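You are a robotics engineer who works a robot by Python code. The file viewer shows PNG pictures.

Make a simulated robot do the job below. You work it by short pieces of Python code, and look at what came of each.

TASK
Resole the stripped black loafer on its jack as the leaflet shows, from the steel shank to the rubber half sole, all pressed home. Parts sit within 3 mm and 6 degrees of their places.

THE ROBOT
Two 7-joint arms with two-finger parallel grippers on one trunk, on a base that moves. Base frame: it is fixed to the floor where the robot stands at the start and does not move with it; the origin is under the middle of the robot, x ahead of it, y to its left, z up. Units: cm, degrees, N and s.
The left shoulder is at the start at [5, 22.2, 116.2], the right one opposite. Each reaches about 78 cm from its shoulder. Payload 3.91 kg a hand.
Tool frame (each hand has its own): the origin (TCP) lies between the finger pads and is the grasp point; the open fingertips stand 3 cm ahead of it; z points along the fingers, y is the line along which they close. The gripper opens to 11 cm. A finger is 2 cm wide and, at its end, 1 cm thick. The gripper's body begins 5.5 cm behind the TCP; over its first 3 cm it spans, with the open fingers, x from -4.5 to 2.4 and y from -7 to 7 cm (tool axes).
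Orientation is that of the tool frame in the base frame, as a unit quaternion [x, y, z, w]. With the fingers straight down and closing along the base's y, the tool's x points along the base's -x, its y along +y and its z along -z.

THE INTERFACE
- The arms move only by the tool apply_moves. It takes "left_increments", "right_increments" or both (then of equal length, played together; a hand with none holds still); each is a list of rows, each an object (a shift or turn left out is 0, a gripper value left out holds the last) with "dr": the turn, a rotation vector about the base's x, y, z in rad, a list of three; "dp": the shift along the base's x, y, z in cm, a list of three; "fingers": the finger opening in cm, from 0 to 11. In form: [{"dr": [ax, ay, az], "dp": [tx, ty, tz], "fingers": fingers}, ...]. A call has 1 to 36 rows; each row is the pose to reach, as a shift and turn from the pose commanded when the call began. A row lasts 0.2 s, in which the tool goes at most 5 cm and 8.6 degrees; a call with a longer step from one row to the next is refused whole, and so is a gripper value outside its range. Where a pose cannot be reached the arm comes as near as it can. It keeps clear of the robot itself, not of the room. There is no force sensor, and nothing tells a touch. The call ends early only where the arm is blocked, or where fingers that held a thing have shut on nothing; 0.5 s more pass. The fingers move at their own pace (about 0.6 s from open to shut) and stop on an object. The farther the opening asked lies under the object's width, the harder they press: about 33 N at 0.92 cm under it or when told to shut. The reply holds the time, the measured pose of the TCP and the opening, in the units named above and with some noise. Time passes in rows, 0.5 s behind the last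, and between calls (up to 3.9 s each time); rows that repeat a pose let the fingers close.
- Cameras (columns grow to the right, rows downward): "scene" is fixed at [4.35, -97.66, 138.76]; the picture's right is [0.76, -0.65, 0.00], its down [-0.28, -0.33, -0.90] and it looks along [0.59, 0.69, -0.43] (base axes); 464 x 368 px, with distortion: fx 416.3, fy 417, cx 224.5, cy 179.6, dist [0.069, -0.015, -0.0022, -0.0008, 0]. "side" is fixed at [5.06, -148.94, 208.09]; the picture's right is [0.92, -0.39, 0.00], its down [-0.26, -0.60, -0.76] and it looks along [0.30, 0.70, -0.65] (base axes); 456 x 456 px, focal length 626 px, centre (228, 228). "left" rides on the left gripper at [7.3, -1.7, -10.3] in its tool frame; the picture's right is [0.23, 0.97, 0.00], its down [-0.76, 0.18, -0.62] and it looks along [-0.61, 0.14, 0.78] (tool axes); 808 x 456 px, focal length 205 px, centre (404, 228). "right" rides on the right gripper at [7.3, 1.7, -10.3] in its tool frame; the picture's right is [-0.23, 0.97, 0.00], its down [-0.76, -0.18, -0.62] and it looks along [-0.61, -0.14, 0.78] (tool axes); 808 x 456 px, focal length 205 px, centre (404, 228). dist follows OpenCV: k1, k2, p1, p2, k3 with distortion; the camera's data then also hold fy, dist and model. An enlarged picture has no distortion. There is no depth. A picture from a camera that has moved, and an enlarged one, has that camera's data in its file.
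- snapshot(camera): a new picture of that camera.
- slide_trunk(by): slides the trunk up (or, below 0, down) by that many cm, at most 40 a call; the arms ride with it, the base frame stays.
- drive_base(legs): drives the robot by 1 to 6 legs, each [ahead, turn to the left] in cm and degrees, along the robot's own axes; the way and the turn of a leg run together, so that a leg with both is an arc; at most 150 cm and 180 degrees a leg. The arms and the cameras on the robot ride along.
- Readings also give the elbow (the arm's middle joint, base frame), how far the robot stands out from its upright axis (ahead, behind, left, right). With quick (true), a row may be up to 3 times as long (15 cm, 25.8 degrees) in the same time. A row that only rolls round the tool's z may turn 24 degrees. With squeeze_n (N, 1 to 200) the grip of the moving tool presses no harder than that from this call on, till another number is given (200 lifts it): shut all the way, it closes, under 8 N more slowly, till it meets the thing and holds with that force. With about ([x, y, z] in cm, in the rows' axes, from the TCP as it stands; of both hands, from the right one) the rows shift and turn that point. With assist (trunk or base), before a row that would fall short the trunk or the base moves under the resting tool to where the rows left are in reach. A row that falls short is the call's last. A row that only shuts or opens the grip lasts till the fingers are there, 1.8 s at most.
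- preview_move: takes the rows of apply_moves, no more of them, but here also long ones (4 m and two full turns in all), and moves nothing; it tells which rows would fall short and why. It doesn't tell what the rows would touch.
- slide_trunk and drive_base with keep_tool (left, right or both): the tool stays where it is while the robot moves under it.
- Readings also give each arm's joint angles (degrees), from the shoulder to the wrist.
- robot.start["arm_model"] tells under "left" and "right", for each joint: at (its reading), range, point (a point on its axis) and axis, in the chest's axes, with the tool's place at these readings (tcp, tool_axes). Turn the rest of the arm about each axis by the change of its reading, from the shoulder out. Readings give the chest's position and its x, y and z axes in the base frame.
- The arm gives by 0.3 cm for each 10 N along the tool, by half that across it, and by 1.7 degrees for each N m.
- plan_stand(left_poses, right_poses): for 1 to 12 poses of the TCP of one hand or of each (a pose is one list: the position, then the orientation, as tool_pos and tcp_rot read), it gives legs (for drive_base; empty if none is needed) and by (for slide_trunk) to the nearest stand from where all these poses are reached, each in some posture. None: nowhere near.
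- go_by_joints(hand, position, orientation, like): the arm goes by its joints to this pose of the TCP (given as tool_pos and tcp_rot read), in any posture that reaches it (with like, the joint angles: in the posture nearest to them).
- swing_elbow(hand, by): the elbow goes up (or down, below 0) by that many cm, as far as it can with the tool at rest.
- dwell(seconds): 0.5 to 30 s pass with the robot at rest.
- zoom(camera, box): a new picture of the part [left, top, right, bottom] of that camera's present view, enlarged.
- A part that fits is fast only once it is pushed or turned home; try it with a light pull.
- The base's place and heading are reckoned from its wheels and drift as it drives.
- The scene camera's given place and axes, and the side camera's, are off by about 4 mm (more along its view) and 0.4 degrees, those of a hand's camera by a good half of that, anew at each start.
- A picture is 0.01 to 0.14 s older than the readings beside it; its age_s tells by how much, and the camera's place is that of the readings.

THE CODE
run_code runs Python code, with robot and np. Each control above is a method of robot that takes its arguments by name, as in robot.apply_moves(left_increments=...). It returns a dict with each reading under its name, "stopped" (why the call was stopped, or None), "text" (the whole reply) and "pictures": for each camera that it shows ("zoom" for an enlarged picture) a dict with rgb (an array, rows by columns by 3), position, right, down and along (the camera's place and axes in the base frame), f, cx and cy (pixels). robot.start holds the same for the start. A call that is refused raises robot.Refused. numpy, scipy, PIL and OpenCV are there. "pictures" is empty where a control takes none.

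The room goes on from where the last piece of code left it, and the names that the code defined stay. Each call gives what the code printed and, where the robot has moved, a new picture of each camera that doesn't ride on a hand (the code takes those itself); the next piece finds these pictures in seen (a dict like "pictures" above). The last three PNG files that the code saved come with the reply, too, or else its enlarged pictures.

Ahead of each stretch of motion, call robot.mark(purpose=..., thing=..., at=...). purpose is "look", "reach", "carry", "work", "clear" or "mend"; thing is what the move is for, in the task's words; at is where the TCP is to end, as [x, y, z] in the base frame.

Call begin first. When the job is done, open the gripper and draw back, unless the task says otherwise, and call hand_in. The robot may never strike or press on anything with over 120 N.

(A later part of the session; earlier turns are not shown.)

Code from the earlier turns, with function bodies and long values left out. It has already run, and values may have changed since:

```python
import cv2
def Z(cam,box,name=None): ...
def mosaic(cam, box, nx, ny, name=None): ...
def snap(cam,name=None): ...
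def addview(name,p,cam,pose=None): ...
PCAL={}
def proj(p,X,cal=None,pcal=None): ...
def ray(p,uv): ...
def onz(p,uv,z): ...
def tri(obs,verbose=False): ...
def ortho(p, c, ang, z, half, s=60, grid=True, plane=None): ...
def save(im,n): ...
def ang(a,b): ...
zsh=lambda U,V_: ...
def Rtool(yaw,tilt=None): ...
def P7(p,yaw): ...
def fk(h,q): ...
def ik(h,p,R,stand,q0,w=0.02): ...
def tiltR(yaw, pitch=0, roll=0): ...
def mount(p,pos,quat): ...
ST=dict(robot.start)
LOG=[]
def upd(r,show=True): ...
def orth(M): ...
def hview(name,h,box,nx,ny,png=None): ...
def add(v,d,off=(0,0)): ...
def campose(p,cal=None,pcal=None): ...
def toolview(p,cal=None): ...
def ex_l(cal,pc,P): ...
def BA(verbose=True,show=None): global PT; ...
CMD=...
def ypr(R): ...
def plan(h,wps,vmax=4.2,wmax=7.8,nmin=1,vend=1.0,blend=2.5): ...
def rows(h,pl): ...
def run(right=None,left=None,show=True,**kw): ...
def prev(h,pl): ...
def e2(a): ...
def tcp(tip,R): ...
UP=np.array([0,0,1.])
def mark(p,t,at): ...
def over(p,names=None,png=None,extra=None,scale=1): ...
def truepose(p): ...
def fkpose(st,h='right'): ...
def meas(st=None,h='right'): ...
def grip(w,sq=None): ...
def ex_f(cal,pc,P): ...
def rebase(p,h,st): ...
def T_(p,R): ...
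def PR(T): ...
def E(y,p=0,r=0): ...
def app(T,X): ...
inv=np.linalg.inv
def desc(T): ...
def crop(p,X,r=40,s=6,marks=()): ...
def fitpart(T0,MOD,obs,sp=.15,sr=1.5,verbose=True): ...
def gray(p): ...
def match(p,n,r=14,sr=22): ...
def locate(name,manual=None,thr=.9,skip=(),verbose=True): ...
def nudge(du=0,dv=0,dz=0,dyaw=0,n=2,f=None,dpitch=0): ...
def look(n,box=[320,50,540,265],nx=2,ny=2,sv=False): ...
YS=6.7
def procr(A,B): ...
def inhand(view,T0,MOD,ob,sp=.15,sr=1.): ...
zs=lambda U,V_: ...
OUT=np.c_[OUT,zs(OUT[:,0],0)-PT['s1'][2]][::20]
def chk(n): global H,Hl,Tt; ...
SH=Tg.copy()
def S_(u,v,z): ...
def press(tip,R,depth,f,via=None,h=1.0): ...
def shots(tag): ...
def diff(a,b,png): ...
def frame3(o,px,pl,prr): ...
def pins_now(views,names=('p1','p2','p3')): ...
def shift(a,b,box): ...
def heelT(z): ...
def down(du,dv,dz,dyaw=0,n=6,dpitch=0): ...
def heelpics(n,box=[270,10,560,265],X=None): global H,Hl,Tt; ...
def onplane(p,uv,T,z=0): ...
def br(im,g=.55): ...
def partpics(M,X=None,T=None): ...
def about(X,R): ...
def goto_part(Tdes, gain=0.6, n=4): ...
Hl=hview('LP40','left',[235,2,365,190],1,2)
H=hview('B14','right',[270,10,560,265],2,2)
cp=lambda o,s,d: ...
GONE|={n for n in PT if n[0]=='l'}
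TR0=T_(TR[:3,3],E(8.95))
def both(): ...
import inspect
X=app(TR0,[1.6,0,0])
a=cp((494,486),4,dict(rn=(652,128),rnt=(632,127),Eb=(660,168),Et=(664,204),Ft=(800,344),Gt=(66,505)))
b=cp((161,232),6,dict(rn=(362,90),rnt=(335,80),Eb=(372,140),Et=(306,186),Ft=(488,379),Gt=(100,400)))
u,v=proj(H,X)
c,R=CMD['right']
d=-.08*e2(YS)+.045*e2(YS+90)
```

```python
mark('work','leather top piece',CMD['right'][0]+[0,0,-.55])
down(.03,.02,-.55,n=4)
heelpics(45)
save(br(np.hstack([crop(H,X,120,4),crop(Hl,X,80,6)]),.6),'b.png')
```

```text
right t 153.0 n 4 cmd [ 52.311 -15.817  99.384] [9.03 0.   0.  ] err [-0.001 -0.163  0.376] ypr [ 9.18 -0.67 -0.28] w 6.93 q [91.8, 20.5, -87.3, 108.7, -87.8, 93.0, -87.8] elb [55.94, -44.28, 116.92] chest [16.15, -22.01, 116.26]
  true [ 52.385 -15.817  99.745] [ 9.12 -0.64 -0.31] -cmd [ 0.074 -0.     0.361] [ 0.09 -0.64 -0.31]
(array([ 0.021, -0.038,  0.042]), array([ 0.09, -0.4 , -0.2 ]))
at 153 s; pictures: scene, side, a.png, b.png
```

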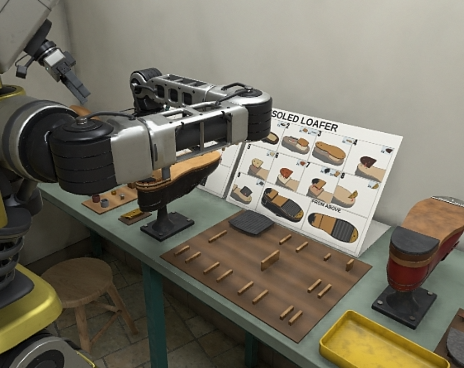

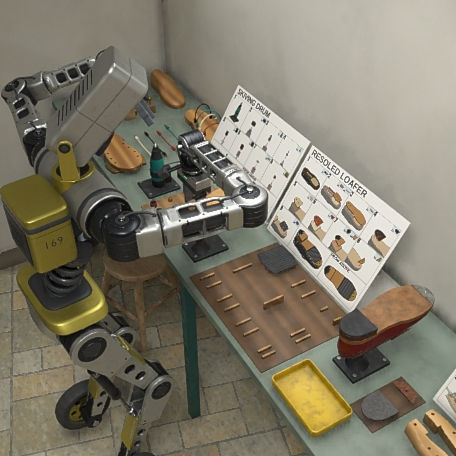

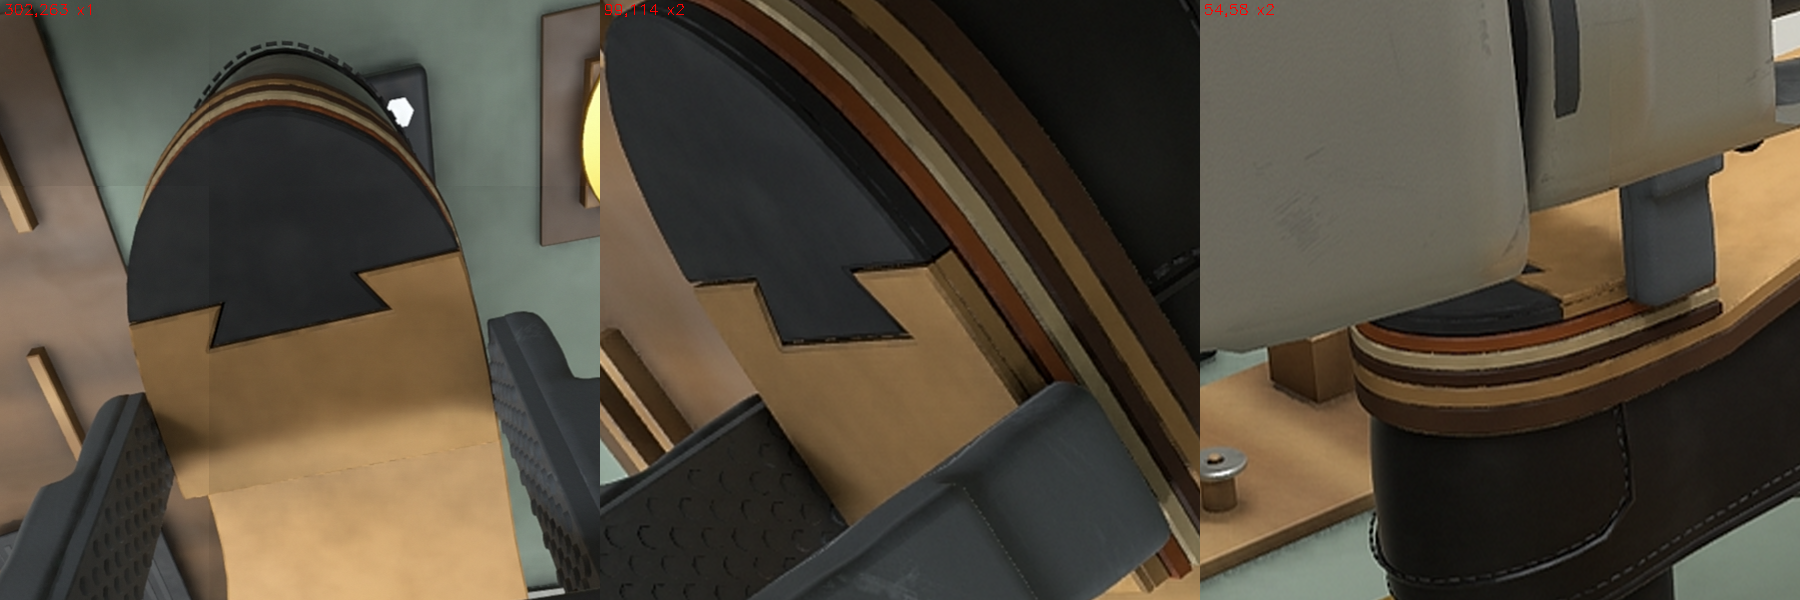

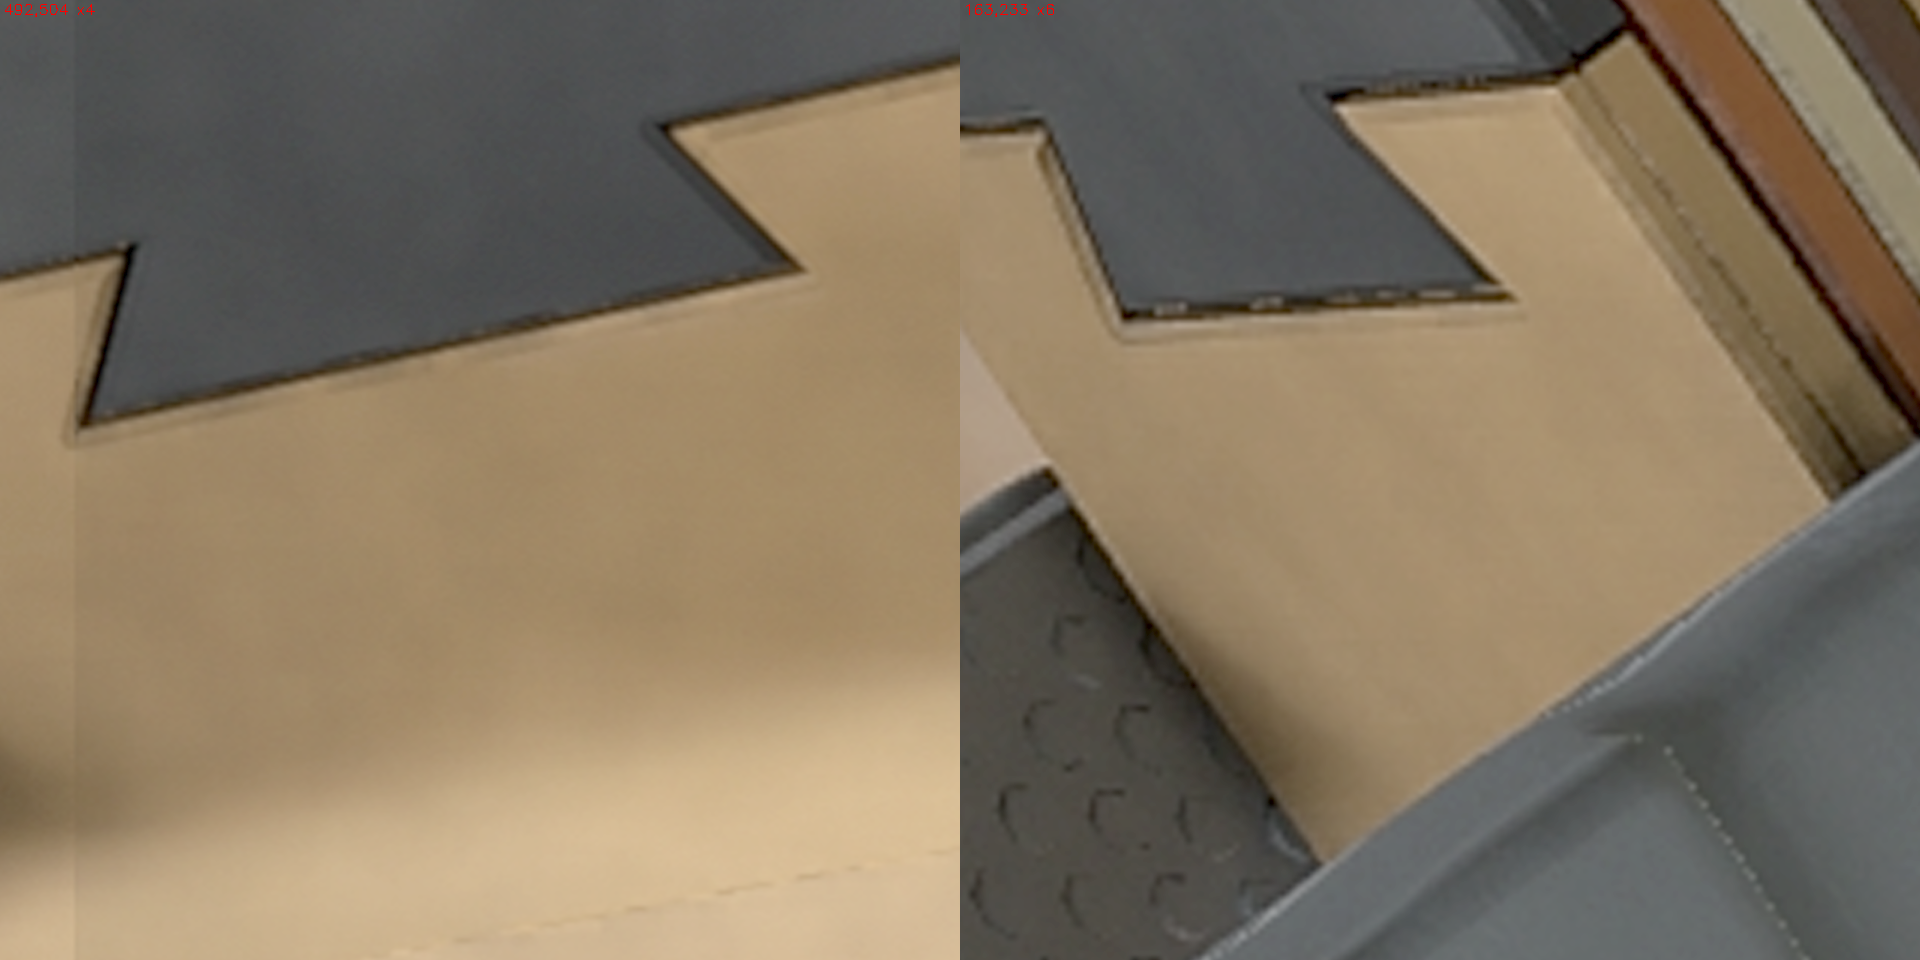

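```python
print(app(inv(SH),CMD['right'][0]), app(inv(SH),PT['p2']))
c,R=CMD['right'][0].copy(),CMD['right'][1]
mark('work','leather top piece',c+[0,0,-.8])
down(0,0,-.8,n=3)
heelpics(46)
```

```text
[ 3.765  0.102 99.384] [ 3.119  0.114 96.896]
right t 153.9 n 3 cmd [ 52.311 -15.817  98.584] [9.03 0.   0.  ] err [0.089 0.047 0.976] ypr [ 8.95 -1.26 -0.1 ] w 6.94 q [91.7, 20.6, -87.4, 109.2, -88.6, 92.6, -87.5] elb [55.79, -44.64, 117.14] chest [16.12, -21.96, 116.22]
  true [ 52.359 -15.805  99.623] [ 9.04 -1.27 -0.09] -cmd [0.048 0.012 1.039] [ 0.01 -1.27 -0.09]
(array([ 0.026, -0.013, -0.062]), array([ 0.01, -1.03,  0.02]))
at 154 s; pictures: scene, side, a.png
```

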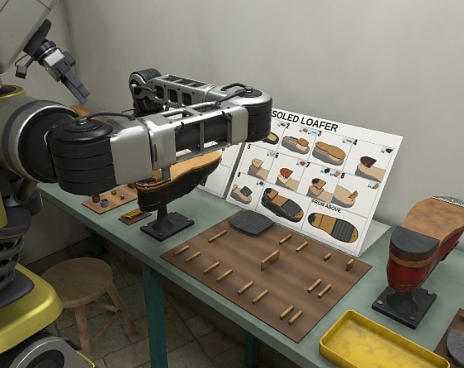

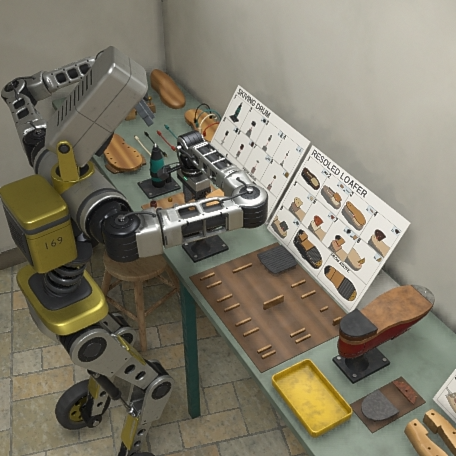

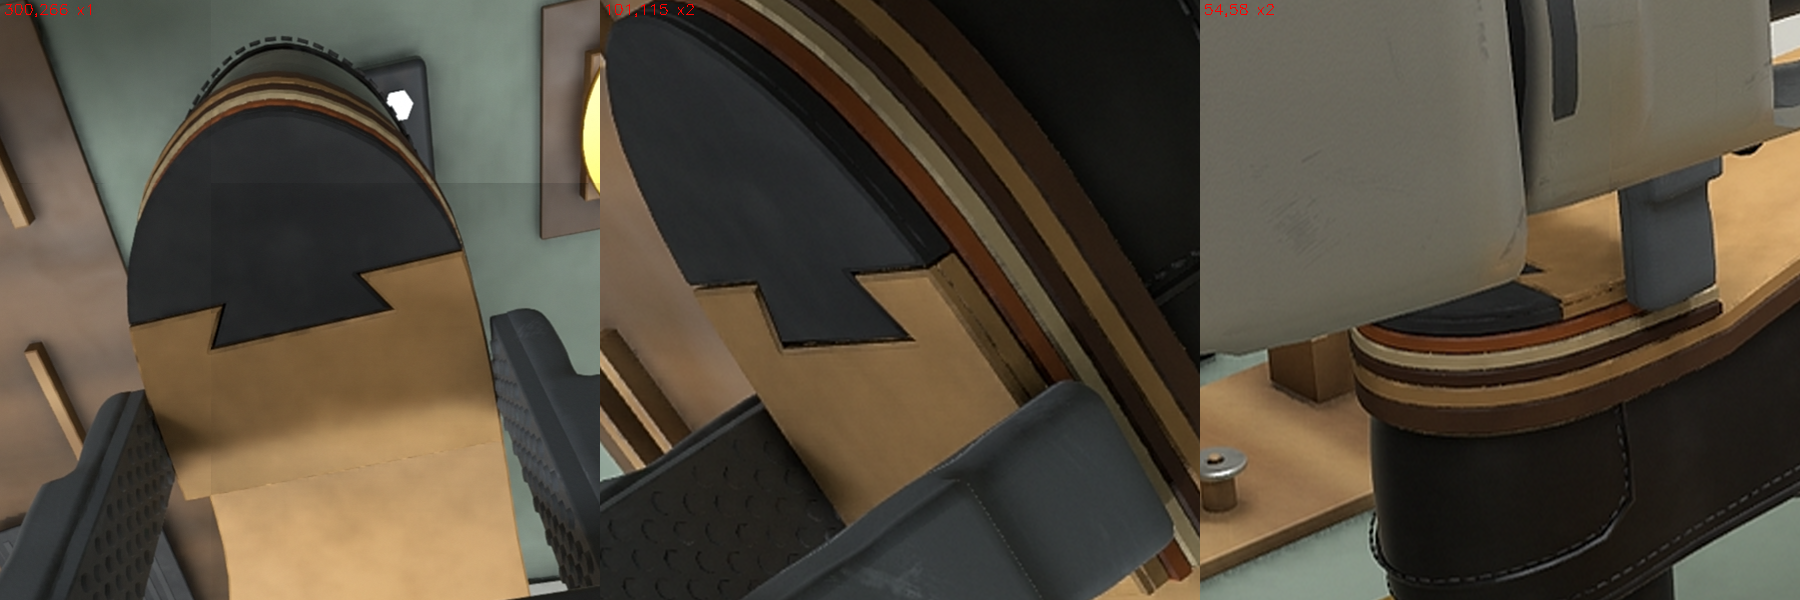

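```python
mark('work','leather top piece',[52.33,-15.82,99.9])
down(.02,0,1.05,n=3)
c,R=CMD['right'][0].copy(),CMD['right'][1]
run(right=[(c+UP*z,R,6.55) for z in (.04,.12,.2,.28)],squeeze_n=5)
heelpics(47)
```

```text
right t 154.6 n 3 cmd [ 52.331 -15.815  99.634] [9.03 0.   0.  ] err [ 0.099  0.085 -0.064] ypr [ 8.95 -0.44 -0.26] w 6.92 q [91.7, 20.6, -87.3, 108.8, -87.9, 92.8, -87.6] elb [55.79, -44.64, 117.14] chest [16.2, -21.82, 116.16]
right t 155.7 n 4 cmd [ 52.331 -15.815  99.914] [9.03 0.   0.  ] err [ 0.079  0.135 -0.074] ypr [ 8.95 -0.11 -0.01] w 6.98 q [91.7, 20.5, -87.0, 108.5, -87.4, 92.9, -87.9] elb [55.87, -44.2, 116.97] chest [16.25, -21.8, 116.19]
  true [ 52.434 -15.693  99.799] [ 8.99 -0.17 -0.05] -cmd [ 0.103  0.121 -0.115] [-0.04 -0.17 -0.05]
(array([0.068, 0.085, 0.083]), array([-0.04,  0.06,  0.06]))
at 156 s; pictures: scene, side, a.png
```

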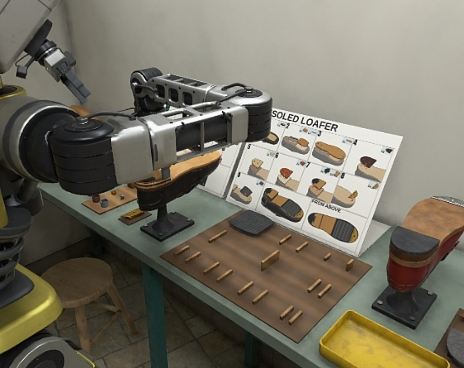

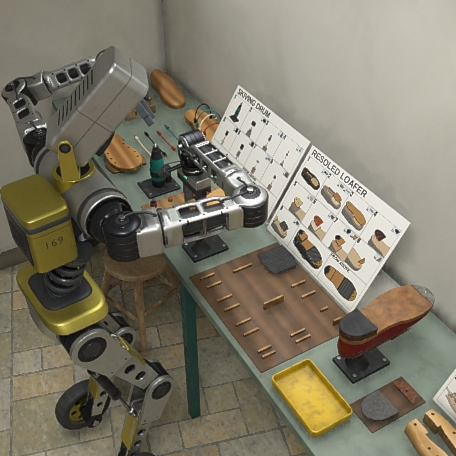

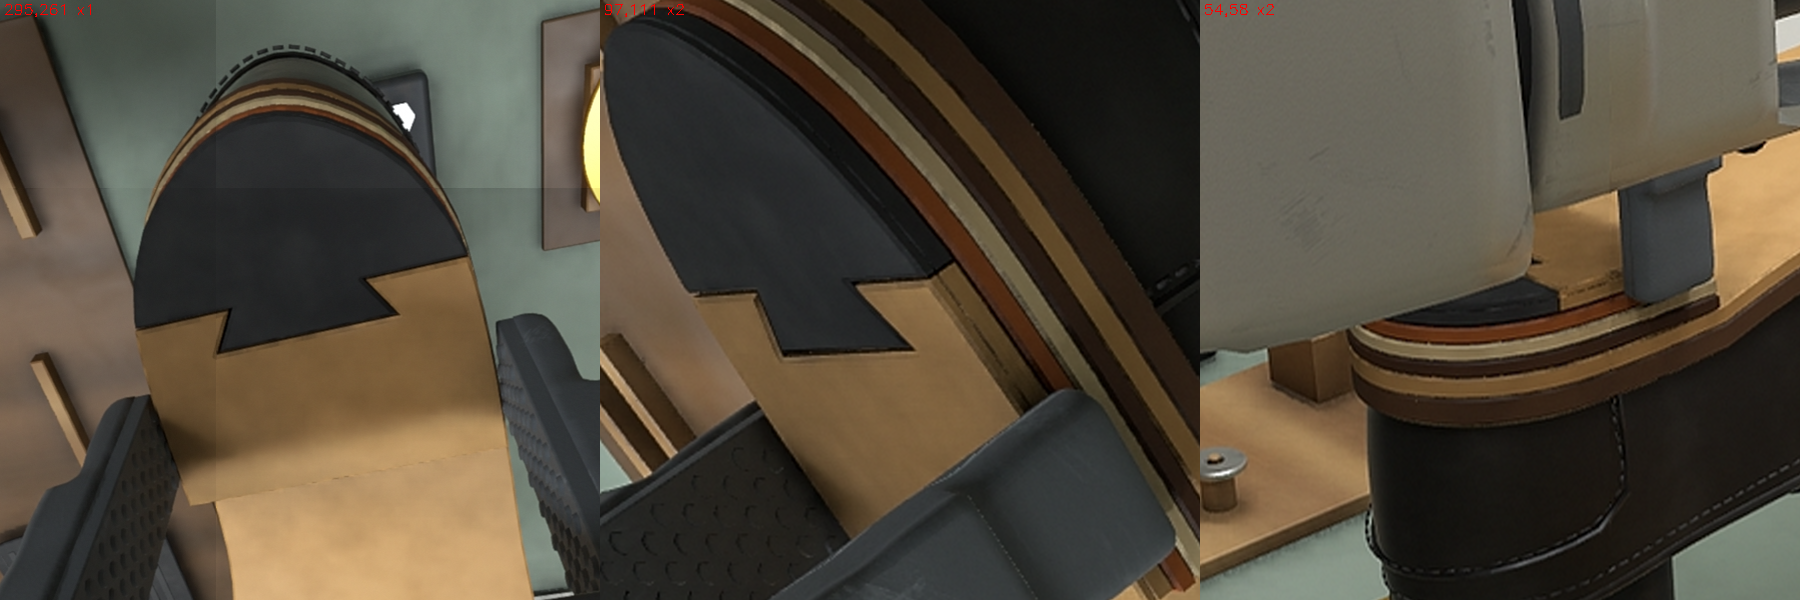

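```python
c,R=CMD['right'][0].copy(),CMD['right'][1]
mark('clear','leather top piece',c+[0,0,3])
d=np.array([-.04,-.06,0])
run(right=[(c+d*.6-UP*.15,R,6.55),(c+d-UP*.27,R,6.55),(c+d-UP*.27,R,8.2),(c+d+UP*.1,R,8.2),(c+d+UP*1.3,R,8.2),(c+d+UP*3,R,8.2)],squeeze_n=25)
heelpics(48)
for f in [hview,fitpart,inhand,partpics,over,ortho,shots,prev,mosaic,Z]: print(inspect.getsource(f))
print({k:v for k,v in PT.items()}); print(GONE)
```

```text
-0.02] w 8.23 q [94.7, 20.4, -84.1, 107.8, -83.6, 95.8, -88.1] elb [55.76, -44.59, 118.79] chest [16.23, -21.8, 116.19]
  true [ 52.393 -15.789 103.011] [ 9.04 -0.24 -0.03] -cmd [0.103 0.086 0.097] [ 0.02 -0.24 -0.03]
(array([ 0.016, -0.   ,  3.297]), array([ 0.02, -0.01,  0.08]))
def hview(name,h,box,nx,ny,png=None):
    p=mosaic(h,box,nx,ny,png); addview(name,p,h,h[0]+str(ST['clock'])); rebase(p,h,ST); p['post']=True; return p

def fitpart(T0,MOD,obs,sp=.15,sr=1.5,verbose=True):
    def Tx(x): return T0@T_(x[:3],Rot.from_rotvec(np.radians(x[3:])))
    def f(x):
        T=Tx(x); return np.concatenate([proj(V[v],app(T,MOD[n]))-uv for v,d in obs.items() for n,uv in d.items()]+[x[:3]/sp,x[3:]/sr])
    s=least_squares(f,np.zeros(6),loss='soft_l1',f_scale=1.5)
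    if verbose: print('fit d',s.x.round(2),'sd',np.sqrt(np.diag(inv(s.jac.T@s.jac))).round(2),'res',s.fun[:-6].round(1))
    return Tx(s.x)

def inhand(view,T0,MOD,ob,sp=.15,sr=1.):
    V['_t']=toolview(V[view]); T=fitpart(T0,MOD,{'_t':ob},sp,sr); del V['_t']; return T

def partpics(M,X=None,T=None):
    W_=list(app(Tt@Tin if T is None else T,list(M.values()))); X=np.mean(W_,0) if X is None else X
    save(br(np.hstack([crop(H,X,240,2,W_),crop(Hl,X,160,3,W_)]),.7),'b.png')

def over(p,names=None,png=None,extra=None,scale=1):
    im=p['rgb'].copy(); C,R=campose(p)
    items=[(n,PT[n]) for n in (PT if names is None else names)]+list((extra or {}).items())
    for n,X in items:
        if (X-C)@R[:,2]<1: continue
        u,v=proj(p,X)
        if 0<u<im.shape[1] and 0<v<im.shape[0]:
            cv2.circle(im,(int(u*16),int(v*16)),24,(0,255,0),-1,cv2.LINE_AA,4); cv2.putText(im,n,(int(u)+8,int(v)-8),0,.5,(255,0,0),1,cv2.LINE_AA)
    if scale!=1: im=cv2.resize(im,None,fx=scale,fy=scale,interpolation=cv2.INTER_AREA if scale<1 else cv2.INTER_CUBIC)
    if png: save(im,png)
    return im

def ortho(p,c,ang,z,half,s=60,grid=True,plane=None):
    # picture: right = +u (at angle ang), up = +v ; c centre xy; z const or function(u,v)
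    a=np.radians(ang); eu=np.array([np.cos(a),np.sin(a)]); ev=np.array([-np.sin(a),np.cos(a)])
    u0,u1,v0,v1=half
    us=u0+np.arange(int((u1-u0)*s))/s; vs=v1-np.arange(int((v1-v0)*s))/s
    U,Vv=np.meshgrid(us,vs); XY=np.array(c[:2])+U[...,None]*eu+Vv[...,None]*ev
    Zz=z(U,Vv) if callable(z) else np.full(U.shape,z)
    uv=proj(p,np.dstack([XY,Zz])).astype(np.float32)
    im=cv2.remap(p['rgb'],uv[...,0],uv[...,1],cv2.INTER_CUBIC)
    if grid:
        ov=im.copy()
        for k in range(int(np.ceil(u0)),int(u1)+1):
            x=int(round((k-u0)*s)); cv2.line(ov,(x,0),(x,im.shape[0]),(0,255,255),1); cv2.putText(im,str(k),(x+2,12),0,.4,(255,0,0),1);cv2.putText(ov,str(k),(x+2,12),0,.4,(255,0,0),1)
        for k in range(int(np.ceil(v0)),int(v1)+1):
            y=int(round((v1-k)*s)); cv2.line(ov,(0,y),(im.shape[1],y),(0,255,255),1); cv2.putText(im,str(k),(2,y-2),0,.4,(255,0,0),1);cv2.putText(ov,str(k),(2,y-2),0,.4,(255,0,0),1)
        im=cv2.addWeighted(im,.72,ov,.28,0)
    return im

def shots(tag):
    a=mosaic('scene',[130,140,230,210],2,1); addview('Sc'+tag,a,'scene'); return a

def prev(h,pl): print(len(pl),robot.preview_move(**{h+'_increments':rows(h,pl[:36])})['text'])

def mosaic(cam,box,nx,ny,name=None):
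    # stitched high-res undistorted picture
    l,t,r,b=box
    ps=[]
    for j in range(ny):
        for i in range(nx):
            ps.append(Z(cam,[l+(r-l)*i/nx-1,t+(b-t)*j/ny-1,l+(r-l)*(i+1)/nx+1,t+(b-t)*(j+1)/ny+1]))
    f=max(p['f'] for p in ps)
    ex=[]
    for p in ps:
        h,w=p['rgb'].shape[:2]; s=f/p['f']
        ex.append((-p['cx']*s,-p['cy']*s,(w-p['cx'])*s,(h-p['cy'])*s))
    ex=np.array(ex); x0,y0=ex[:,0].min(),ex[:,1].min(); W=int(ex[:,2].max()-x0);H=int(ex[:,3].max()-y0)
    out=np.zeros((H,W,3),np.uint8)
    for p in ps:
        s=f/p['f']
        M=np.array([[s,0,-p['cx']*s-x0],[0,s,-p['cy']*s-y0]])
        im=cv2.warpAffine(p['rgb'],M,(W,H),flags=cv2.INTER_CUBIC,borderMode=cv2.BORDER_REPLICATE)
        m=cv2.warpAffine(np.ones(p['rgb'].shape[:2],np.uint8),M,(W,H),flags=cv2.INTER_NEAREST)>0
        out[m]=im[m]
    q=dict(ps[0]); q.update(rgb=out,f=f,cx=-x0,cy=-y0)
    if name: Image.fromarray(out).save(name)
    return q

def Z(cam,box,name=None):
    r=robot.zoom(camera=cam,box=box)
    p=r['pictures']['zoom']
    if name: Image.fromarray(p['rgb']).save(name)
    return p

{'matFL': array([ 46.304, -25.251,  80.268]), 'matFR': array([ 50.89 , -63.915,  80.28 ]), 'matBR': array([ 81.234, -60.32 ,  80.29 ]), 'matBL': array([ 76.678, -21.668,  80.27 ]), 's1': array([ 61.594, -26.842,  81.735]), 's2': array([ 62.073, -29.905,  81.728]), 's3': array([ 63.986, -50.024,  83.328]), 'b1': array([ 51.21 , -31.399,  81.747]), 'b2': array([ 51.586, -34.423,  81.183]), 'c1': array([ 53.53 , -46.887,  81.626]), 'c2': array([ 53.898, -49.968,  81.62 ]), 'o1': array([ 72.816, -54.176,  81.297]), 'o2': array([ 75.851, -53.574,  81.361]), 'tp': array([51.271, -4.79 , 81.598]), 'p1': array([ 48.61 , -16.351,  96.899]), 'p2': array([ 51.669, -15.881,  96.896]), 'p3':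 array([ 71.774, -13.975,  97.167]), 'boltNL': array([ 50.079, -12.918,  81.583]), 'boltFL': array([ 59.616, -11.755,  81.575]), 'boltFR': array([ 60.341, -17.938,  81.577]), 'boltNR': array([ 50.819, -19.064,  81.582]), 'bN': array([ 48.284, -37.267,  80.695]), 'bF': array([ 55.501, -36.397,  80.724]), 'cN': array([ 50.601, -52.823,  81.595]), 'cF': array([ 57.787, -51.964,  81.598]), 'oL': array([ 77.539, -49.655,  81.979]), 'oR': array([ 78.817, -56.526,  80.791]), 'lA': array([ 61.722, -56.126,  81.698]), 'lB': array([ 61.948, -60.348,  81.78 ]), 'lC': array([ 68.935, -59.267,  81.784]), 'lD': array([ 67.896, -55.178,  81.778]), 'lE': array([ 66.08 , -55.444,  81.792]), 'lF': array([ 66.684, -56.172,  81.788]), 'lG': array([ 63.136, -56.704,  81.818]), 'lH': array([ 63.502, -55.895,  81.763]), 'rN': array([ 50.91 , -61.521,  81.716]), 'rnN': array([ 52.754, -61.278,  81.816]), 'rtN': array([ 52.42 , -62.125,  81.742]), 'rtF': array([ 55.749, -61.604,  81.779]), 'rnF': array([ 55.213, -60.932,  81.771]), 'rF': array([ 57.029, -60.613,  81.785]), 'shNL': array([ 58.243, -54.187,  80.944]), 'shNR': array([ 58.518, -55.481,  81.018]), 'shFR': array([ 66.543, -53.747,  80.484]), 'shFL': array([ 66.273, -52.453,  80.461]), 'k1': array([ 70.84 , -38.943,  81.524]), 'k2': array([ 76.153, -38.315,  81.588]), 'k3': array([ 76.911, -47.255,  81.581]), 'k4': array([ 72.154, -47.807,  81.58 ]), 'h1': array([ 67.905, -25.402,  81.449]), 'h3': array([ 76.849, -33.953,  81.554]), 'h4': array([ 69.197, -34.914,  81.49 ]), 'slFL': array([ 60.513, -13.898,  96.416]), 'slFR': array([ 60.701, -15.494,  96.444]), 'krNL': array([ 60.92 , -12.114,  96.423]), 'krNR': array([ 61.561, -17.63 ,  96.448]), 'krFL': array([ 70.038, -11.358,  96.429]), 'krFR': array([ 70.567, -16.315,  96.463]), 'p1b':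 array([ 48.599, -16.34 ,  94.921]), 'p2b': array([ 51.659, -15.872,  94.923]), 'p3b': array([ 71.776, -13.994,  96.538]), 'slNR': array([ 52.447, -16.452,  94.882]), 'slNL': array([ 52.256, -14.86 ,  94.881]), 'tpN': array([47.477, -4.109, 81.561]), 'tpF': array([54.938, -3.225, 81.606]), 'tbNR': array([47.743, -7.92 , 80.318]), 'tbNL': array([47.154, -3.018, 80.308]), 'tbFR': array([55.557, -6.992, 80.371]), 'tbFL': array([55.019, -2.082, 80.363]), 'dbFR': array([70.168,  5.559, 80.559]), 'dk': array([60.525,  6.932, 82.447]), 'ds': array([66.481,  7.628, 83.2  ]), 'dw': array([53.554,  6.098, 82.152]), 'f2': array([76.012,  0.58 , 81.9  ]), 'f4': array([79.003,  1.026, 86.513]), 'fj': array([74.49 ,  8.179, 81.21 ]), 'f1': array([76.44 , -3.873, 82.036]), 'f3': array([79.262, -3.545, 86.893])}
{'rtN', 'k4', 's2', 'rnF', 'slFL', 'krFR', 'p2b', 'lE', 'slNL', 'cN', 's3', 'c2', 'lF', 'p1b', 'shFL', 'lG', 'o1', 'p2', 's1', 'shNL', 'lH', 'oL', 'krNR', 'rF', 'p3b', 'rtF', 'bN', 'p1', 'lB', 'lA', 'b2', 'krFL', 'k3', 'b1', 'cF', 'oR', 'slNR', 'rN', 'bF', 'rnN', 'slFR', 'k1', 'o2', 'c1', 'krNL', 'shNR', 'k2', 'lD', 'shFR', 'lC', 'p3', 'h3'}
at 157 s; pictures: scene, side, a.png
```

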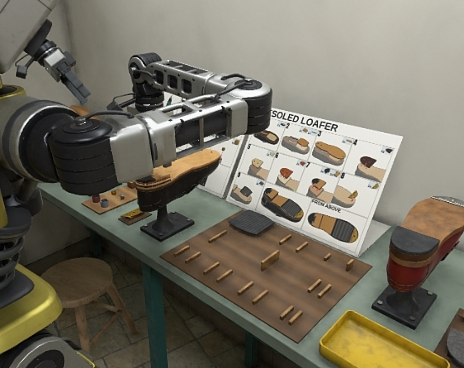

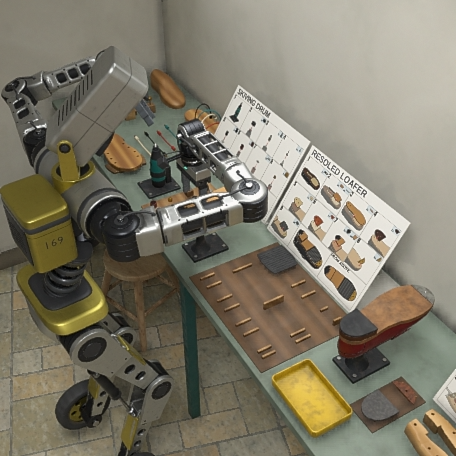

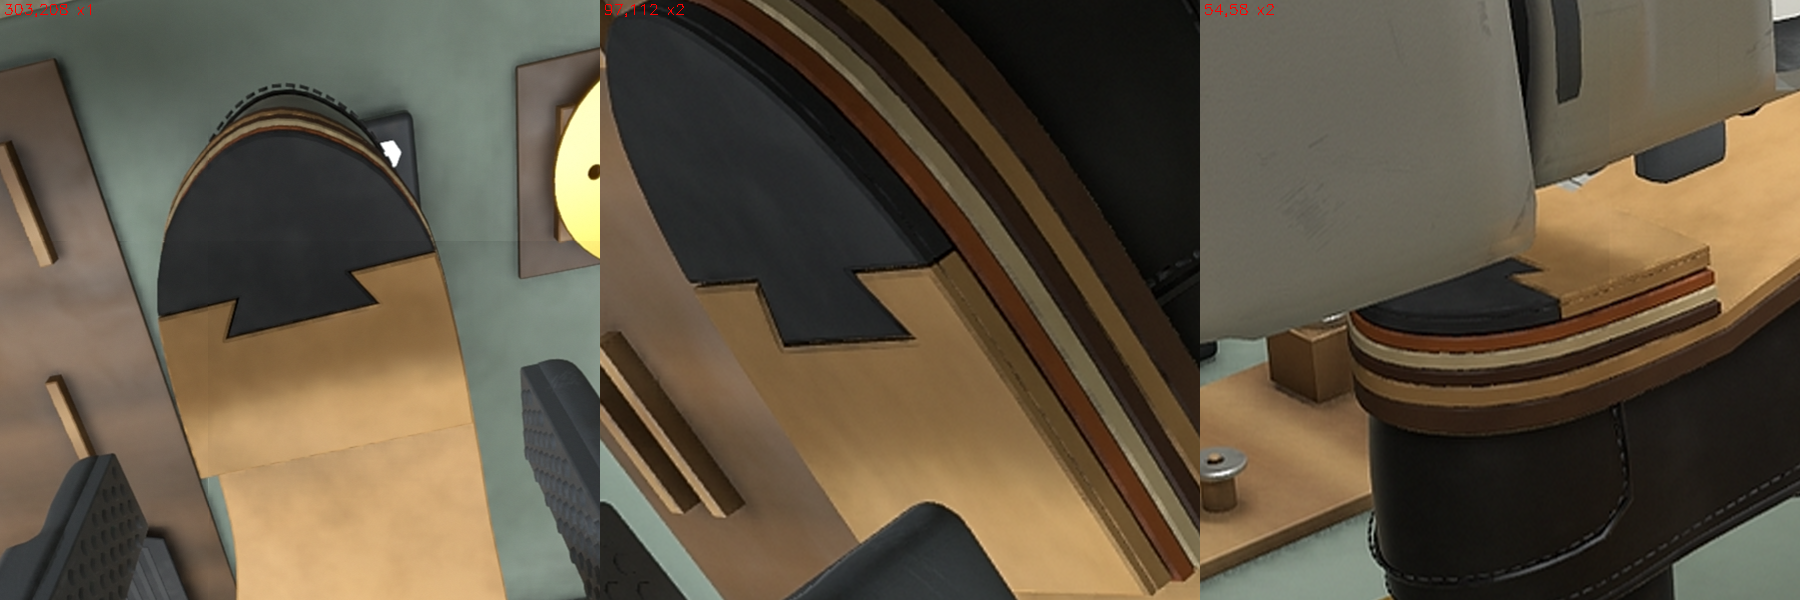

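```python
pr=robot.snapshot(camera='right')['pictures']['right']; pl_=robot.snapshot(camera='left')['pictures']['left']
save(np.vstack([cv2.resize(pr['rgb'],None,fx=2,fy=2,interpolation=cv2.INTER_CUBIC),cv2.resize(pl_['rgb'],None,fx=2,fy=2,interpolation=cv2.INTER_CUBIC)]),'a.png')
T1=hview('TP1','right',[450,40,600,200],2,2)
T2=hview('TP2','left',[330,40,560,230],2,2)
save(np.hstack([crop(T1,PT['tp'],240,2),crop(T2,PT['tp'],160,3)]),'b.png')
print(PCAL[T1['pose']],PCAL[T2['pose']]); print(ST['left_elbow'],ST['left_joint angles'],ST['right_joint angles'])
print(robot.start['arm_model']['right'])
```

```text
[-0.007  0.072 -0.023 -0.001  0.    -0.001] [-0.001 -0.022  0.029  0.    -0.     0.   ]
[14.73, 30.69, 117.3] [93.1, 83.1, -72.0, 113.1, -62.6, 75.6, -172.3] [94.7, 20.4, -84.1, 107.8, -83.6, 95.8, -88.1]
{'at': [-0.47, 105.14, 34.7, 115.45, -59.65, 112.29, -143.69], 'range': [[-66.0, 170.0], [-23.0, 147.0], [-147.0, 147.0], [2.0, 144.0], [-164.0, 164.0], [-115.0, 115.0], [-172.0, 172.0]], 'point': [[5.0, -15.78, 0.0], [5.0, -22.22, 0.0], [5.02, -30.84, 2.33], [6.72, -50.65, 8.86], [14.3, -47.21, 13.28], [28.9, -36.46, 20.68], [28.9, -36.47, 15.18]], 'axis': [[0.0, -1.0, 0.0], [-1.0, 0.0, 0.0082], [0.0021, -0.9653, 0.2611], [-0.5628, 0.2147, 0.7982], [0.7455, 0.549, 0.3779], [-0.5925, 0.8055, -0.0014], [-0.0003, -0.0019, -1.0]], 'slides': [False, False, False, False, False, False, False], 'tcp': [28.9, -36.49, 1.68], 'tool_axes': [[-1.0, -0.0004, 0.0003], [-0.0004, 1.0, -0.0019], [-0.0003, -0.0019, -1.0]]}
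at 157 s; pictures: a.png, b.png
```

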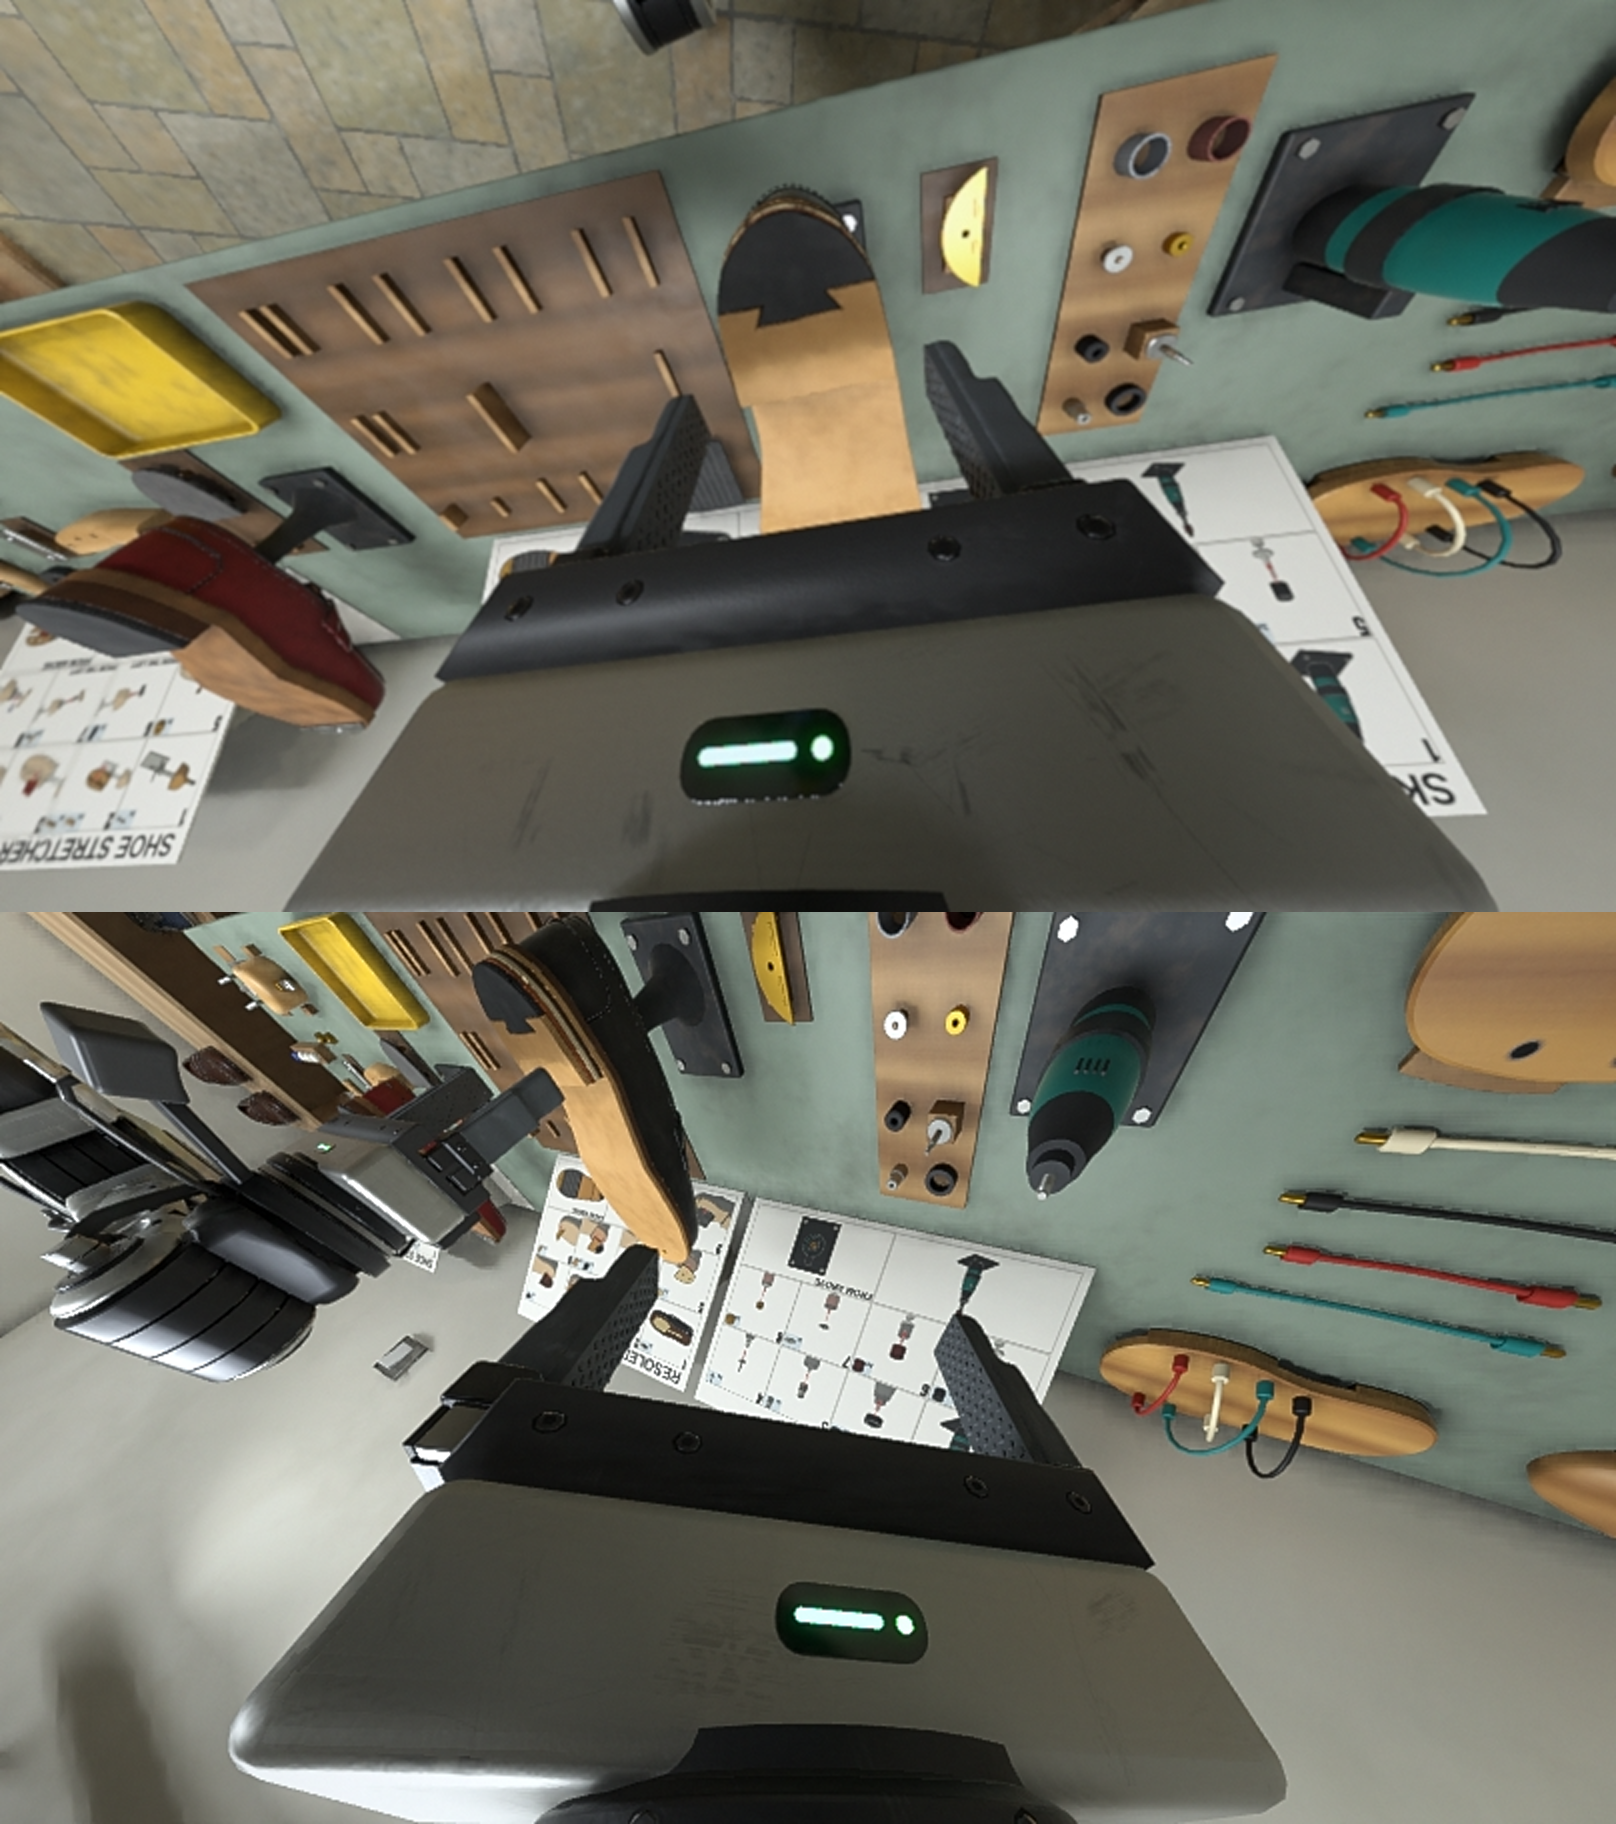

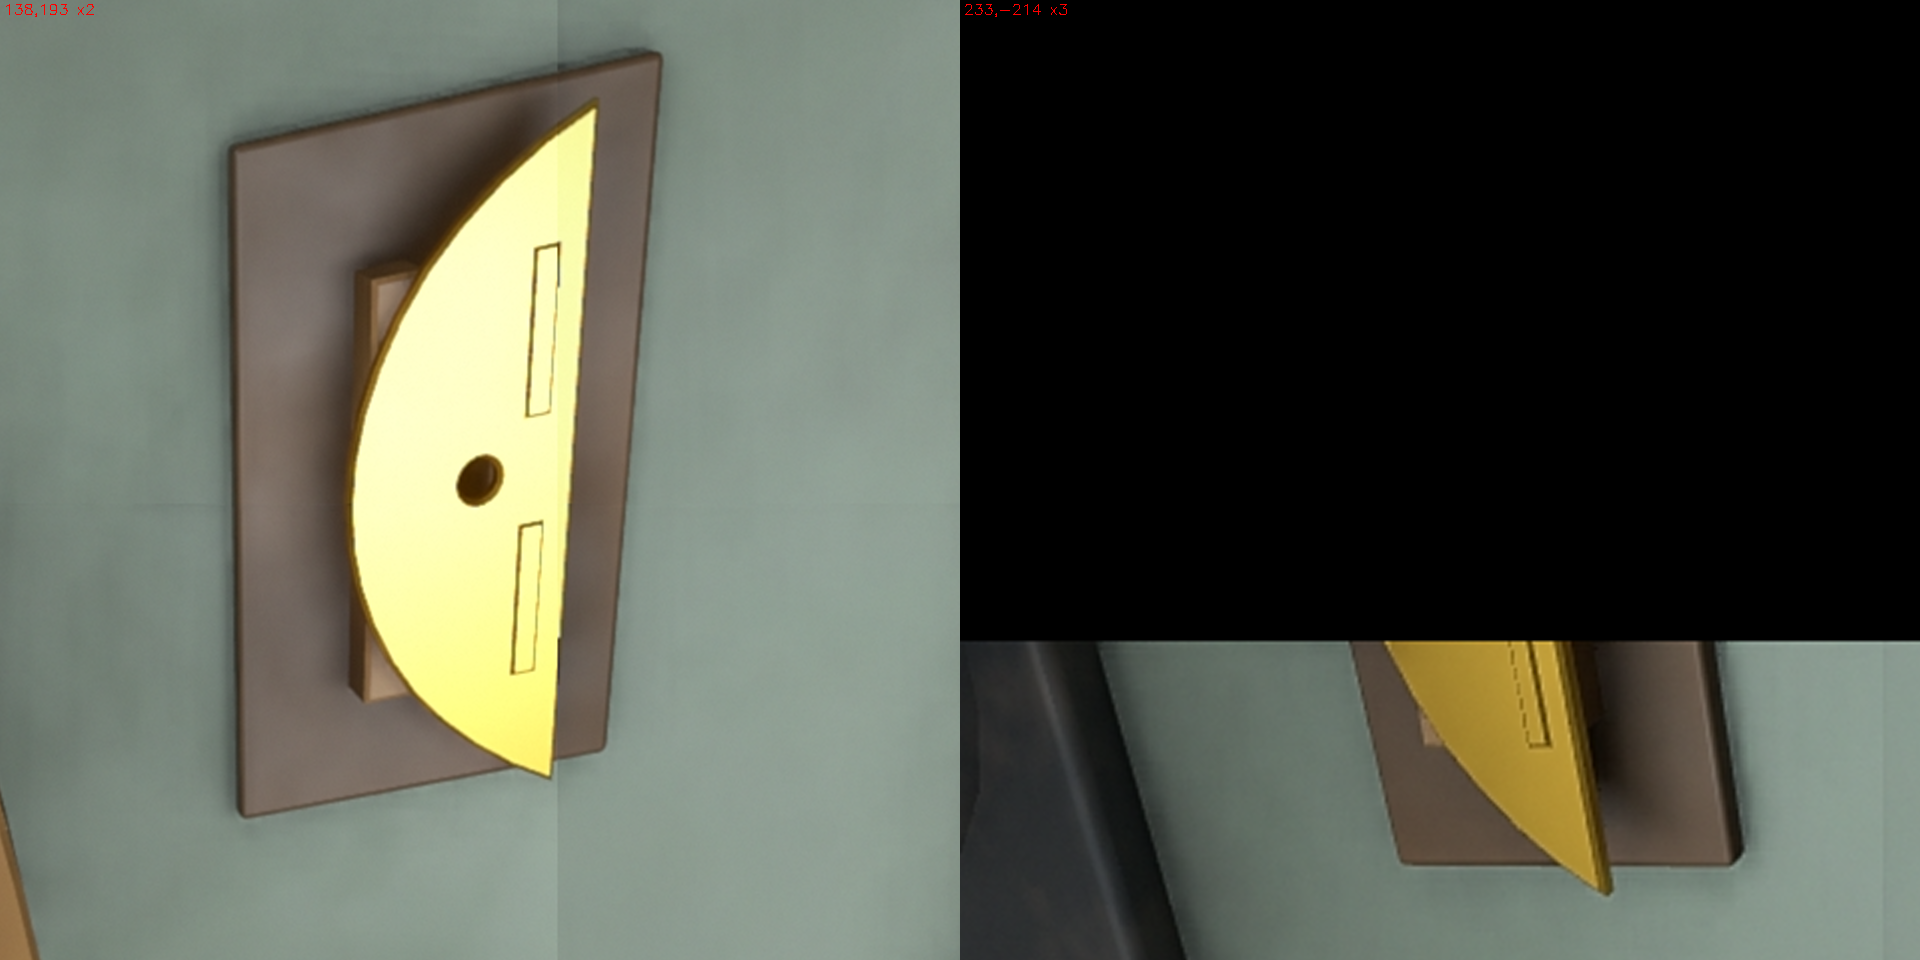

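```python
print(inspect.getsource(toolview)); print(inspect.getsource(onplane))
cam=np.array([7.3,1.7,-10.3]); Rc=np.array([[-.23,.97,0],[-.76,-.18,-.62],[-.61,-.14,.78]]).T
for uv in [(440,675),(1222,585),(500,583),(1125,482),(440,685),(1215,600),(285,910),(1495,910),(1465,850)]:
    d=Rc@np.array([(uv[0]/2-404)/205,(uv[1]/2-228)/205,1]); print(uv,[ (cam+d*(x-7.3)/d[0]).round(2) for x in (2.4,2.0)])
print(OUT[(OUT[:,1]>0)].round(2)[::2])
for l in LOG:
    if l.get('right_tool_pos',[0,0,99])[2]<86: print(l['right_tool_pos'],l['right_elbow'])
T2=hview('TP2','left',[270,0,440,100],2,1); locate('TP2',thr=.85); locate('TP1',thr=.85)
save(np.hstack([crop(T1,PT['tp'],240,2),crop(T2,PT['tp'],240,2)]),'b.png')
save(np.vstack([ortho(p,PT['tp'],YS,81.58,(-5,5,-2.5,2.5),150) for p in (T1,T2)]),'a.png')
```

```text
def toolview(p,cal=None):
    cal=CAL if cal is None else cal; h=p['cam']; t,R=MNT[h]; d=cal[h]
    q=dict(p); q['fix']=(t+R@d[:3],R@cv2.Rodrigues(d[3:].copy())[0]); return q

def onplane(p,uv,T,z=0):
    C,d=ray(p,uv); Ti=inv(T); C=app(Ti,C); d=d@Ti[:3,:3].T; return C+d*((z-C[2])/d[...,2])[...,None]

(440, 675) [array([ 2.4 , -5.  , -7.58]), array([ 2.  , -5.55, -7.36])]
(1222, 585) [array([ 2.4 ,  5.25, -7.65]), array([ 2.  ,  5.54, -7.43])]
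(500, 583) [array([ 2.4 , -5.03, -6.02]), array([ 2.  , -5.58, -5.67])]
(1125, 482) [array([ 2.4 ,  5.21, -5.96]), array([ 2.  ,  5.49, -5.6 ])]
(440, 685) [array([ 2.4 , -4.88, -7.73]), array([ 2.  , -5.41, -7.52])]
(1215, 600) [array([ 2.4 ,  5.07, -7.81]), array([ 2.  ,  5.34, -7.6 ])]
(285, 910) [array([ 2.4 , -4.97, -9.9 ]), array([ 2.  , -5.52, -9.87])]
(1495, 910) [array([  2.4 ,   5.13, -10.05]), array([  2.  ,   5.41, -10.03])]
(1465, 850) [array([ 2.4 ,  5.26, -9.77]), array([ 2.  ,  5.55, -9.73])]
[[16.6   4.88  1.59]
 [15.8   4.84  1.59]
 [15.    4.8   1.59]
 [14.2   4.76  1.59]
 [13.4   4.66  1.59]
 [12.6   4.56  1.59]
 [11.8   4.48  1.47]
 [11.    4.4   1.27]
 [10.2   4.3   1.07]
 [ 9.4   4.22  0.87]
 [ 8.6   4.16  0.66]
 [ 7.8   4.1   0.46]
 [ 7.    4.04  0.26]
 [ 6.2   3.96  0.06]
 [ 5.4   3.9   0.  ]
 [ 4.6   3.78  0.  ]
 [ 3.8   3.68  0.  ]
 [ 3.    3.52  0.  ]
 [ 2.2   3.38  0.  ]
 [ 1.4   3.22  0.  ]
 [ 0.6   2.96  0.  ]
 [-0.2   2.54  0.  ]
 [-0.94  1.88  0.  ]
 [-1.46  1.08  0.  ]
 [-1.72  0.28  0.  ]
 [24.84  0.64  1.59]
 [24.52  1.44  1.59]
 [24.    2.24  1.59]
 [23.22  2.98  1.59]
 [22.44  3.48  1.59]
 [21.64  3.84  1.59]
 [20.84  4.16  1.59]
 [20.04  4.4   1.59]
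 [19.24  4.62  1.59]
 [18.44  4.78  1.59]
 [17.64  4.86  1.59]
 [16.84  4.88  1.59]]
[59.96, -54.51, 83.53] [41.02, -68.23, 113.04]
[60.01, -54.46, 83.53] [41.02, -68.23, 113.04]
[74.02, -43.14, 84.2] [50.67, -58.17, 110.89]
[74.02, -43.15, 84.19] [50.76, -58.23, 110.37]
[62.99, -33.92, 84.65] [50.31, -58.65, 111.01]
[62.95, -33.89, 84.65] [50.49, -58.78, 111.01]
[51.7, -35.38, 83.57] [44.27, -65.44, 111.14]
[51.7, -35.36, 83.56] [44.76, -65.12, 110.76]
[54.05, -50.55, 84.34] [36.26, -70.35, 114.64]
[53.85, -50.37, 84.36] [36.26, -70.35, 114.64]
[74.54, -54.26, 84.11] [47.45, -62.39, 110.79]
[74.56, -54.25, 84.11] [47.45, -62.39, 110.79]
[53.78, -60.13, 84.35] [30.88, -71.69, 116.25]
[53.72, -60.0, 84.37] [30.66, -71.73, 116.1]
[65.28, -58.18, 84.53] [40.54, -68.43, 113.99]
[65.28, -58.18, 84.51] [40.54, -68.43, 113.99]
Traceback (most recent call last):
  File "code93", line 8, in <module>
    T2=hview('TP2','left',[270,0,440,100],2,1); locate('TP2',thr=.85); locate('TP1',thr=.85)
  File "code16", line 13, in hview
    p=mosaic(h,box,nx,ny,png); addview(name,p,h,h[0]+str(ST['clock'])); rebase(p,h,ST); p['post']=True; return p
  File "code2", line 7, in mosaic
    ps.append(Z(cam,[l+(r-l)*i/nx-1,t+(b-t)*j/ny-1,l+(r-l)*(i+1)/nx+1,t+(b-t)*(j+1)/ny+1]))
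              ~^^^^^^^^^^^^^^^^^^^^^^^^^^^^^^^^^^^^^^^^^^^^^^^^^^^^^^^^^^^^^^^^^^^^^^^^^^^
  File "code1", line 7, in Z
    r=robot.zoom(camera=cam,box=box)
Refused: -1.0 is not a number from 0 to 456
at 157 s; pictures: none, as the robot has not moved
```

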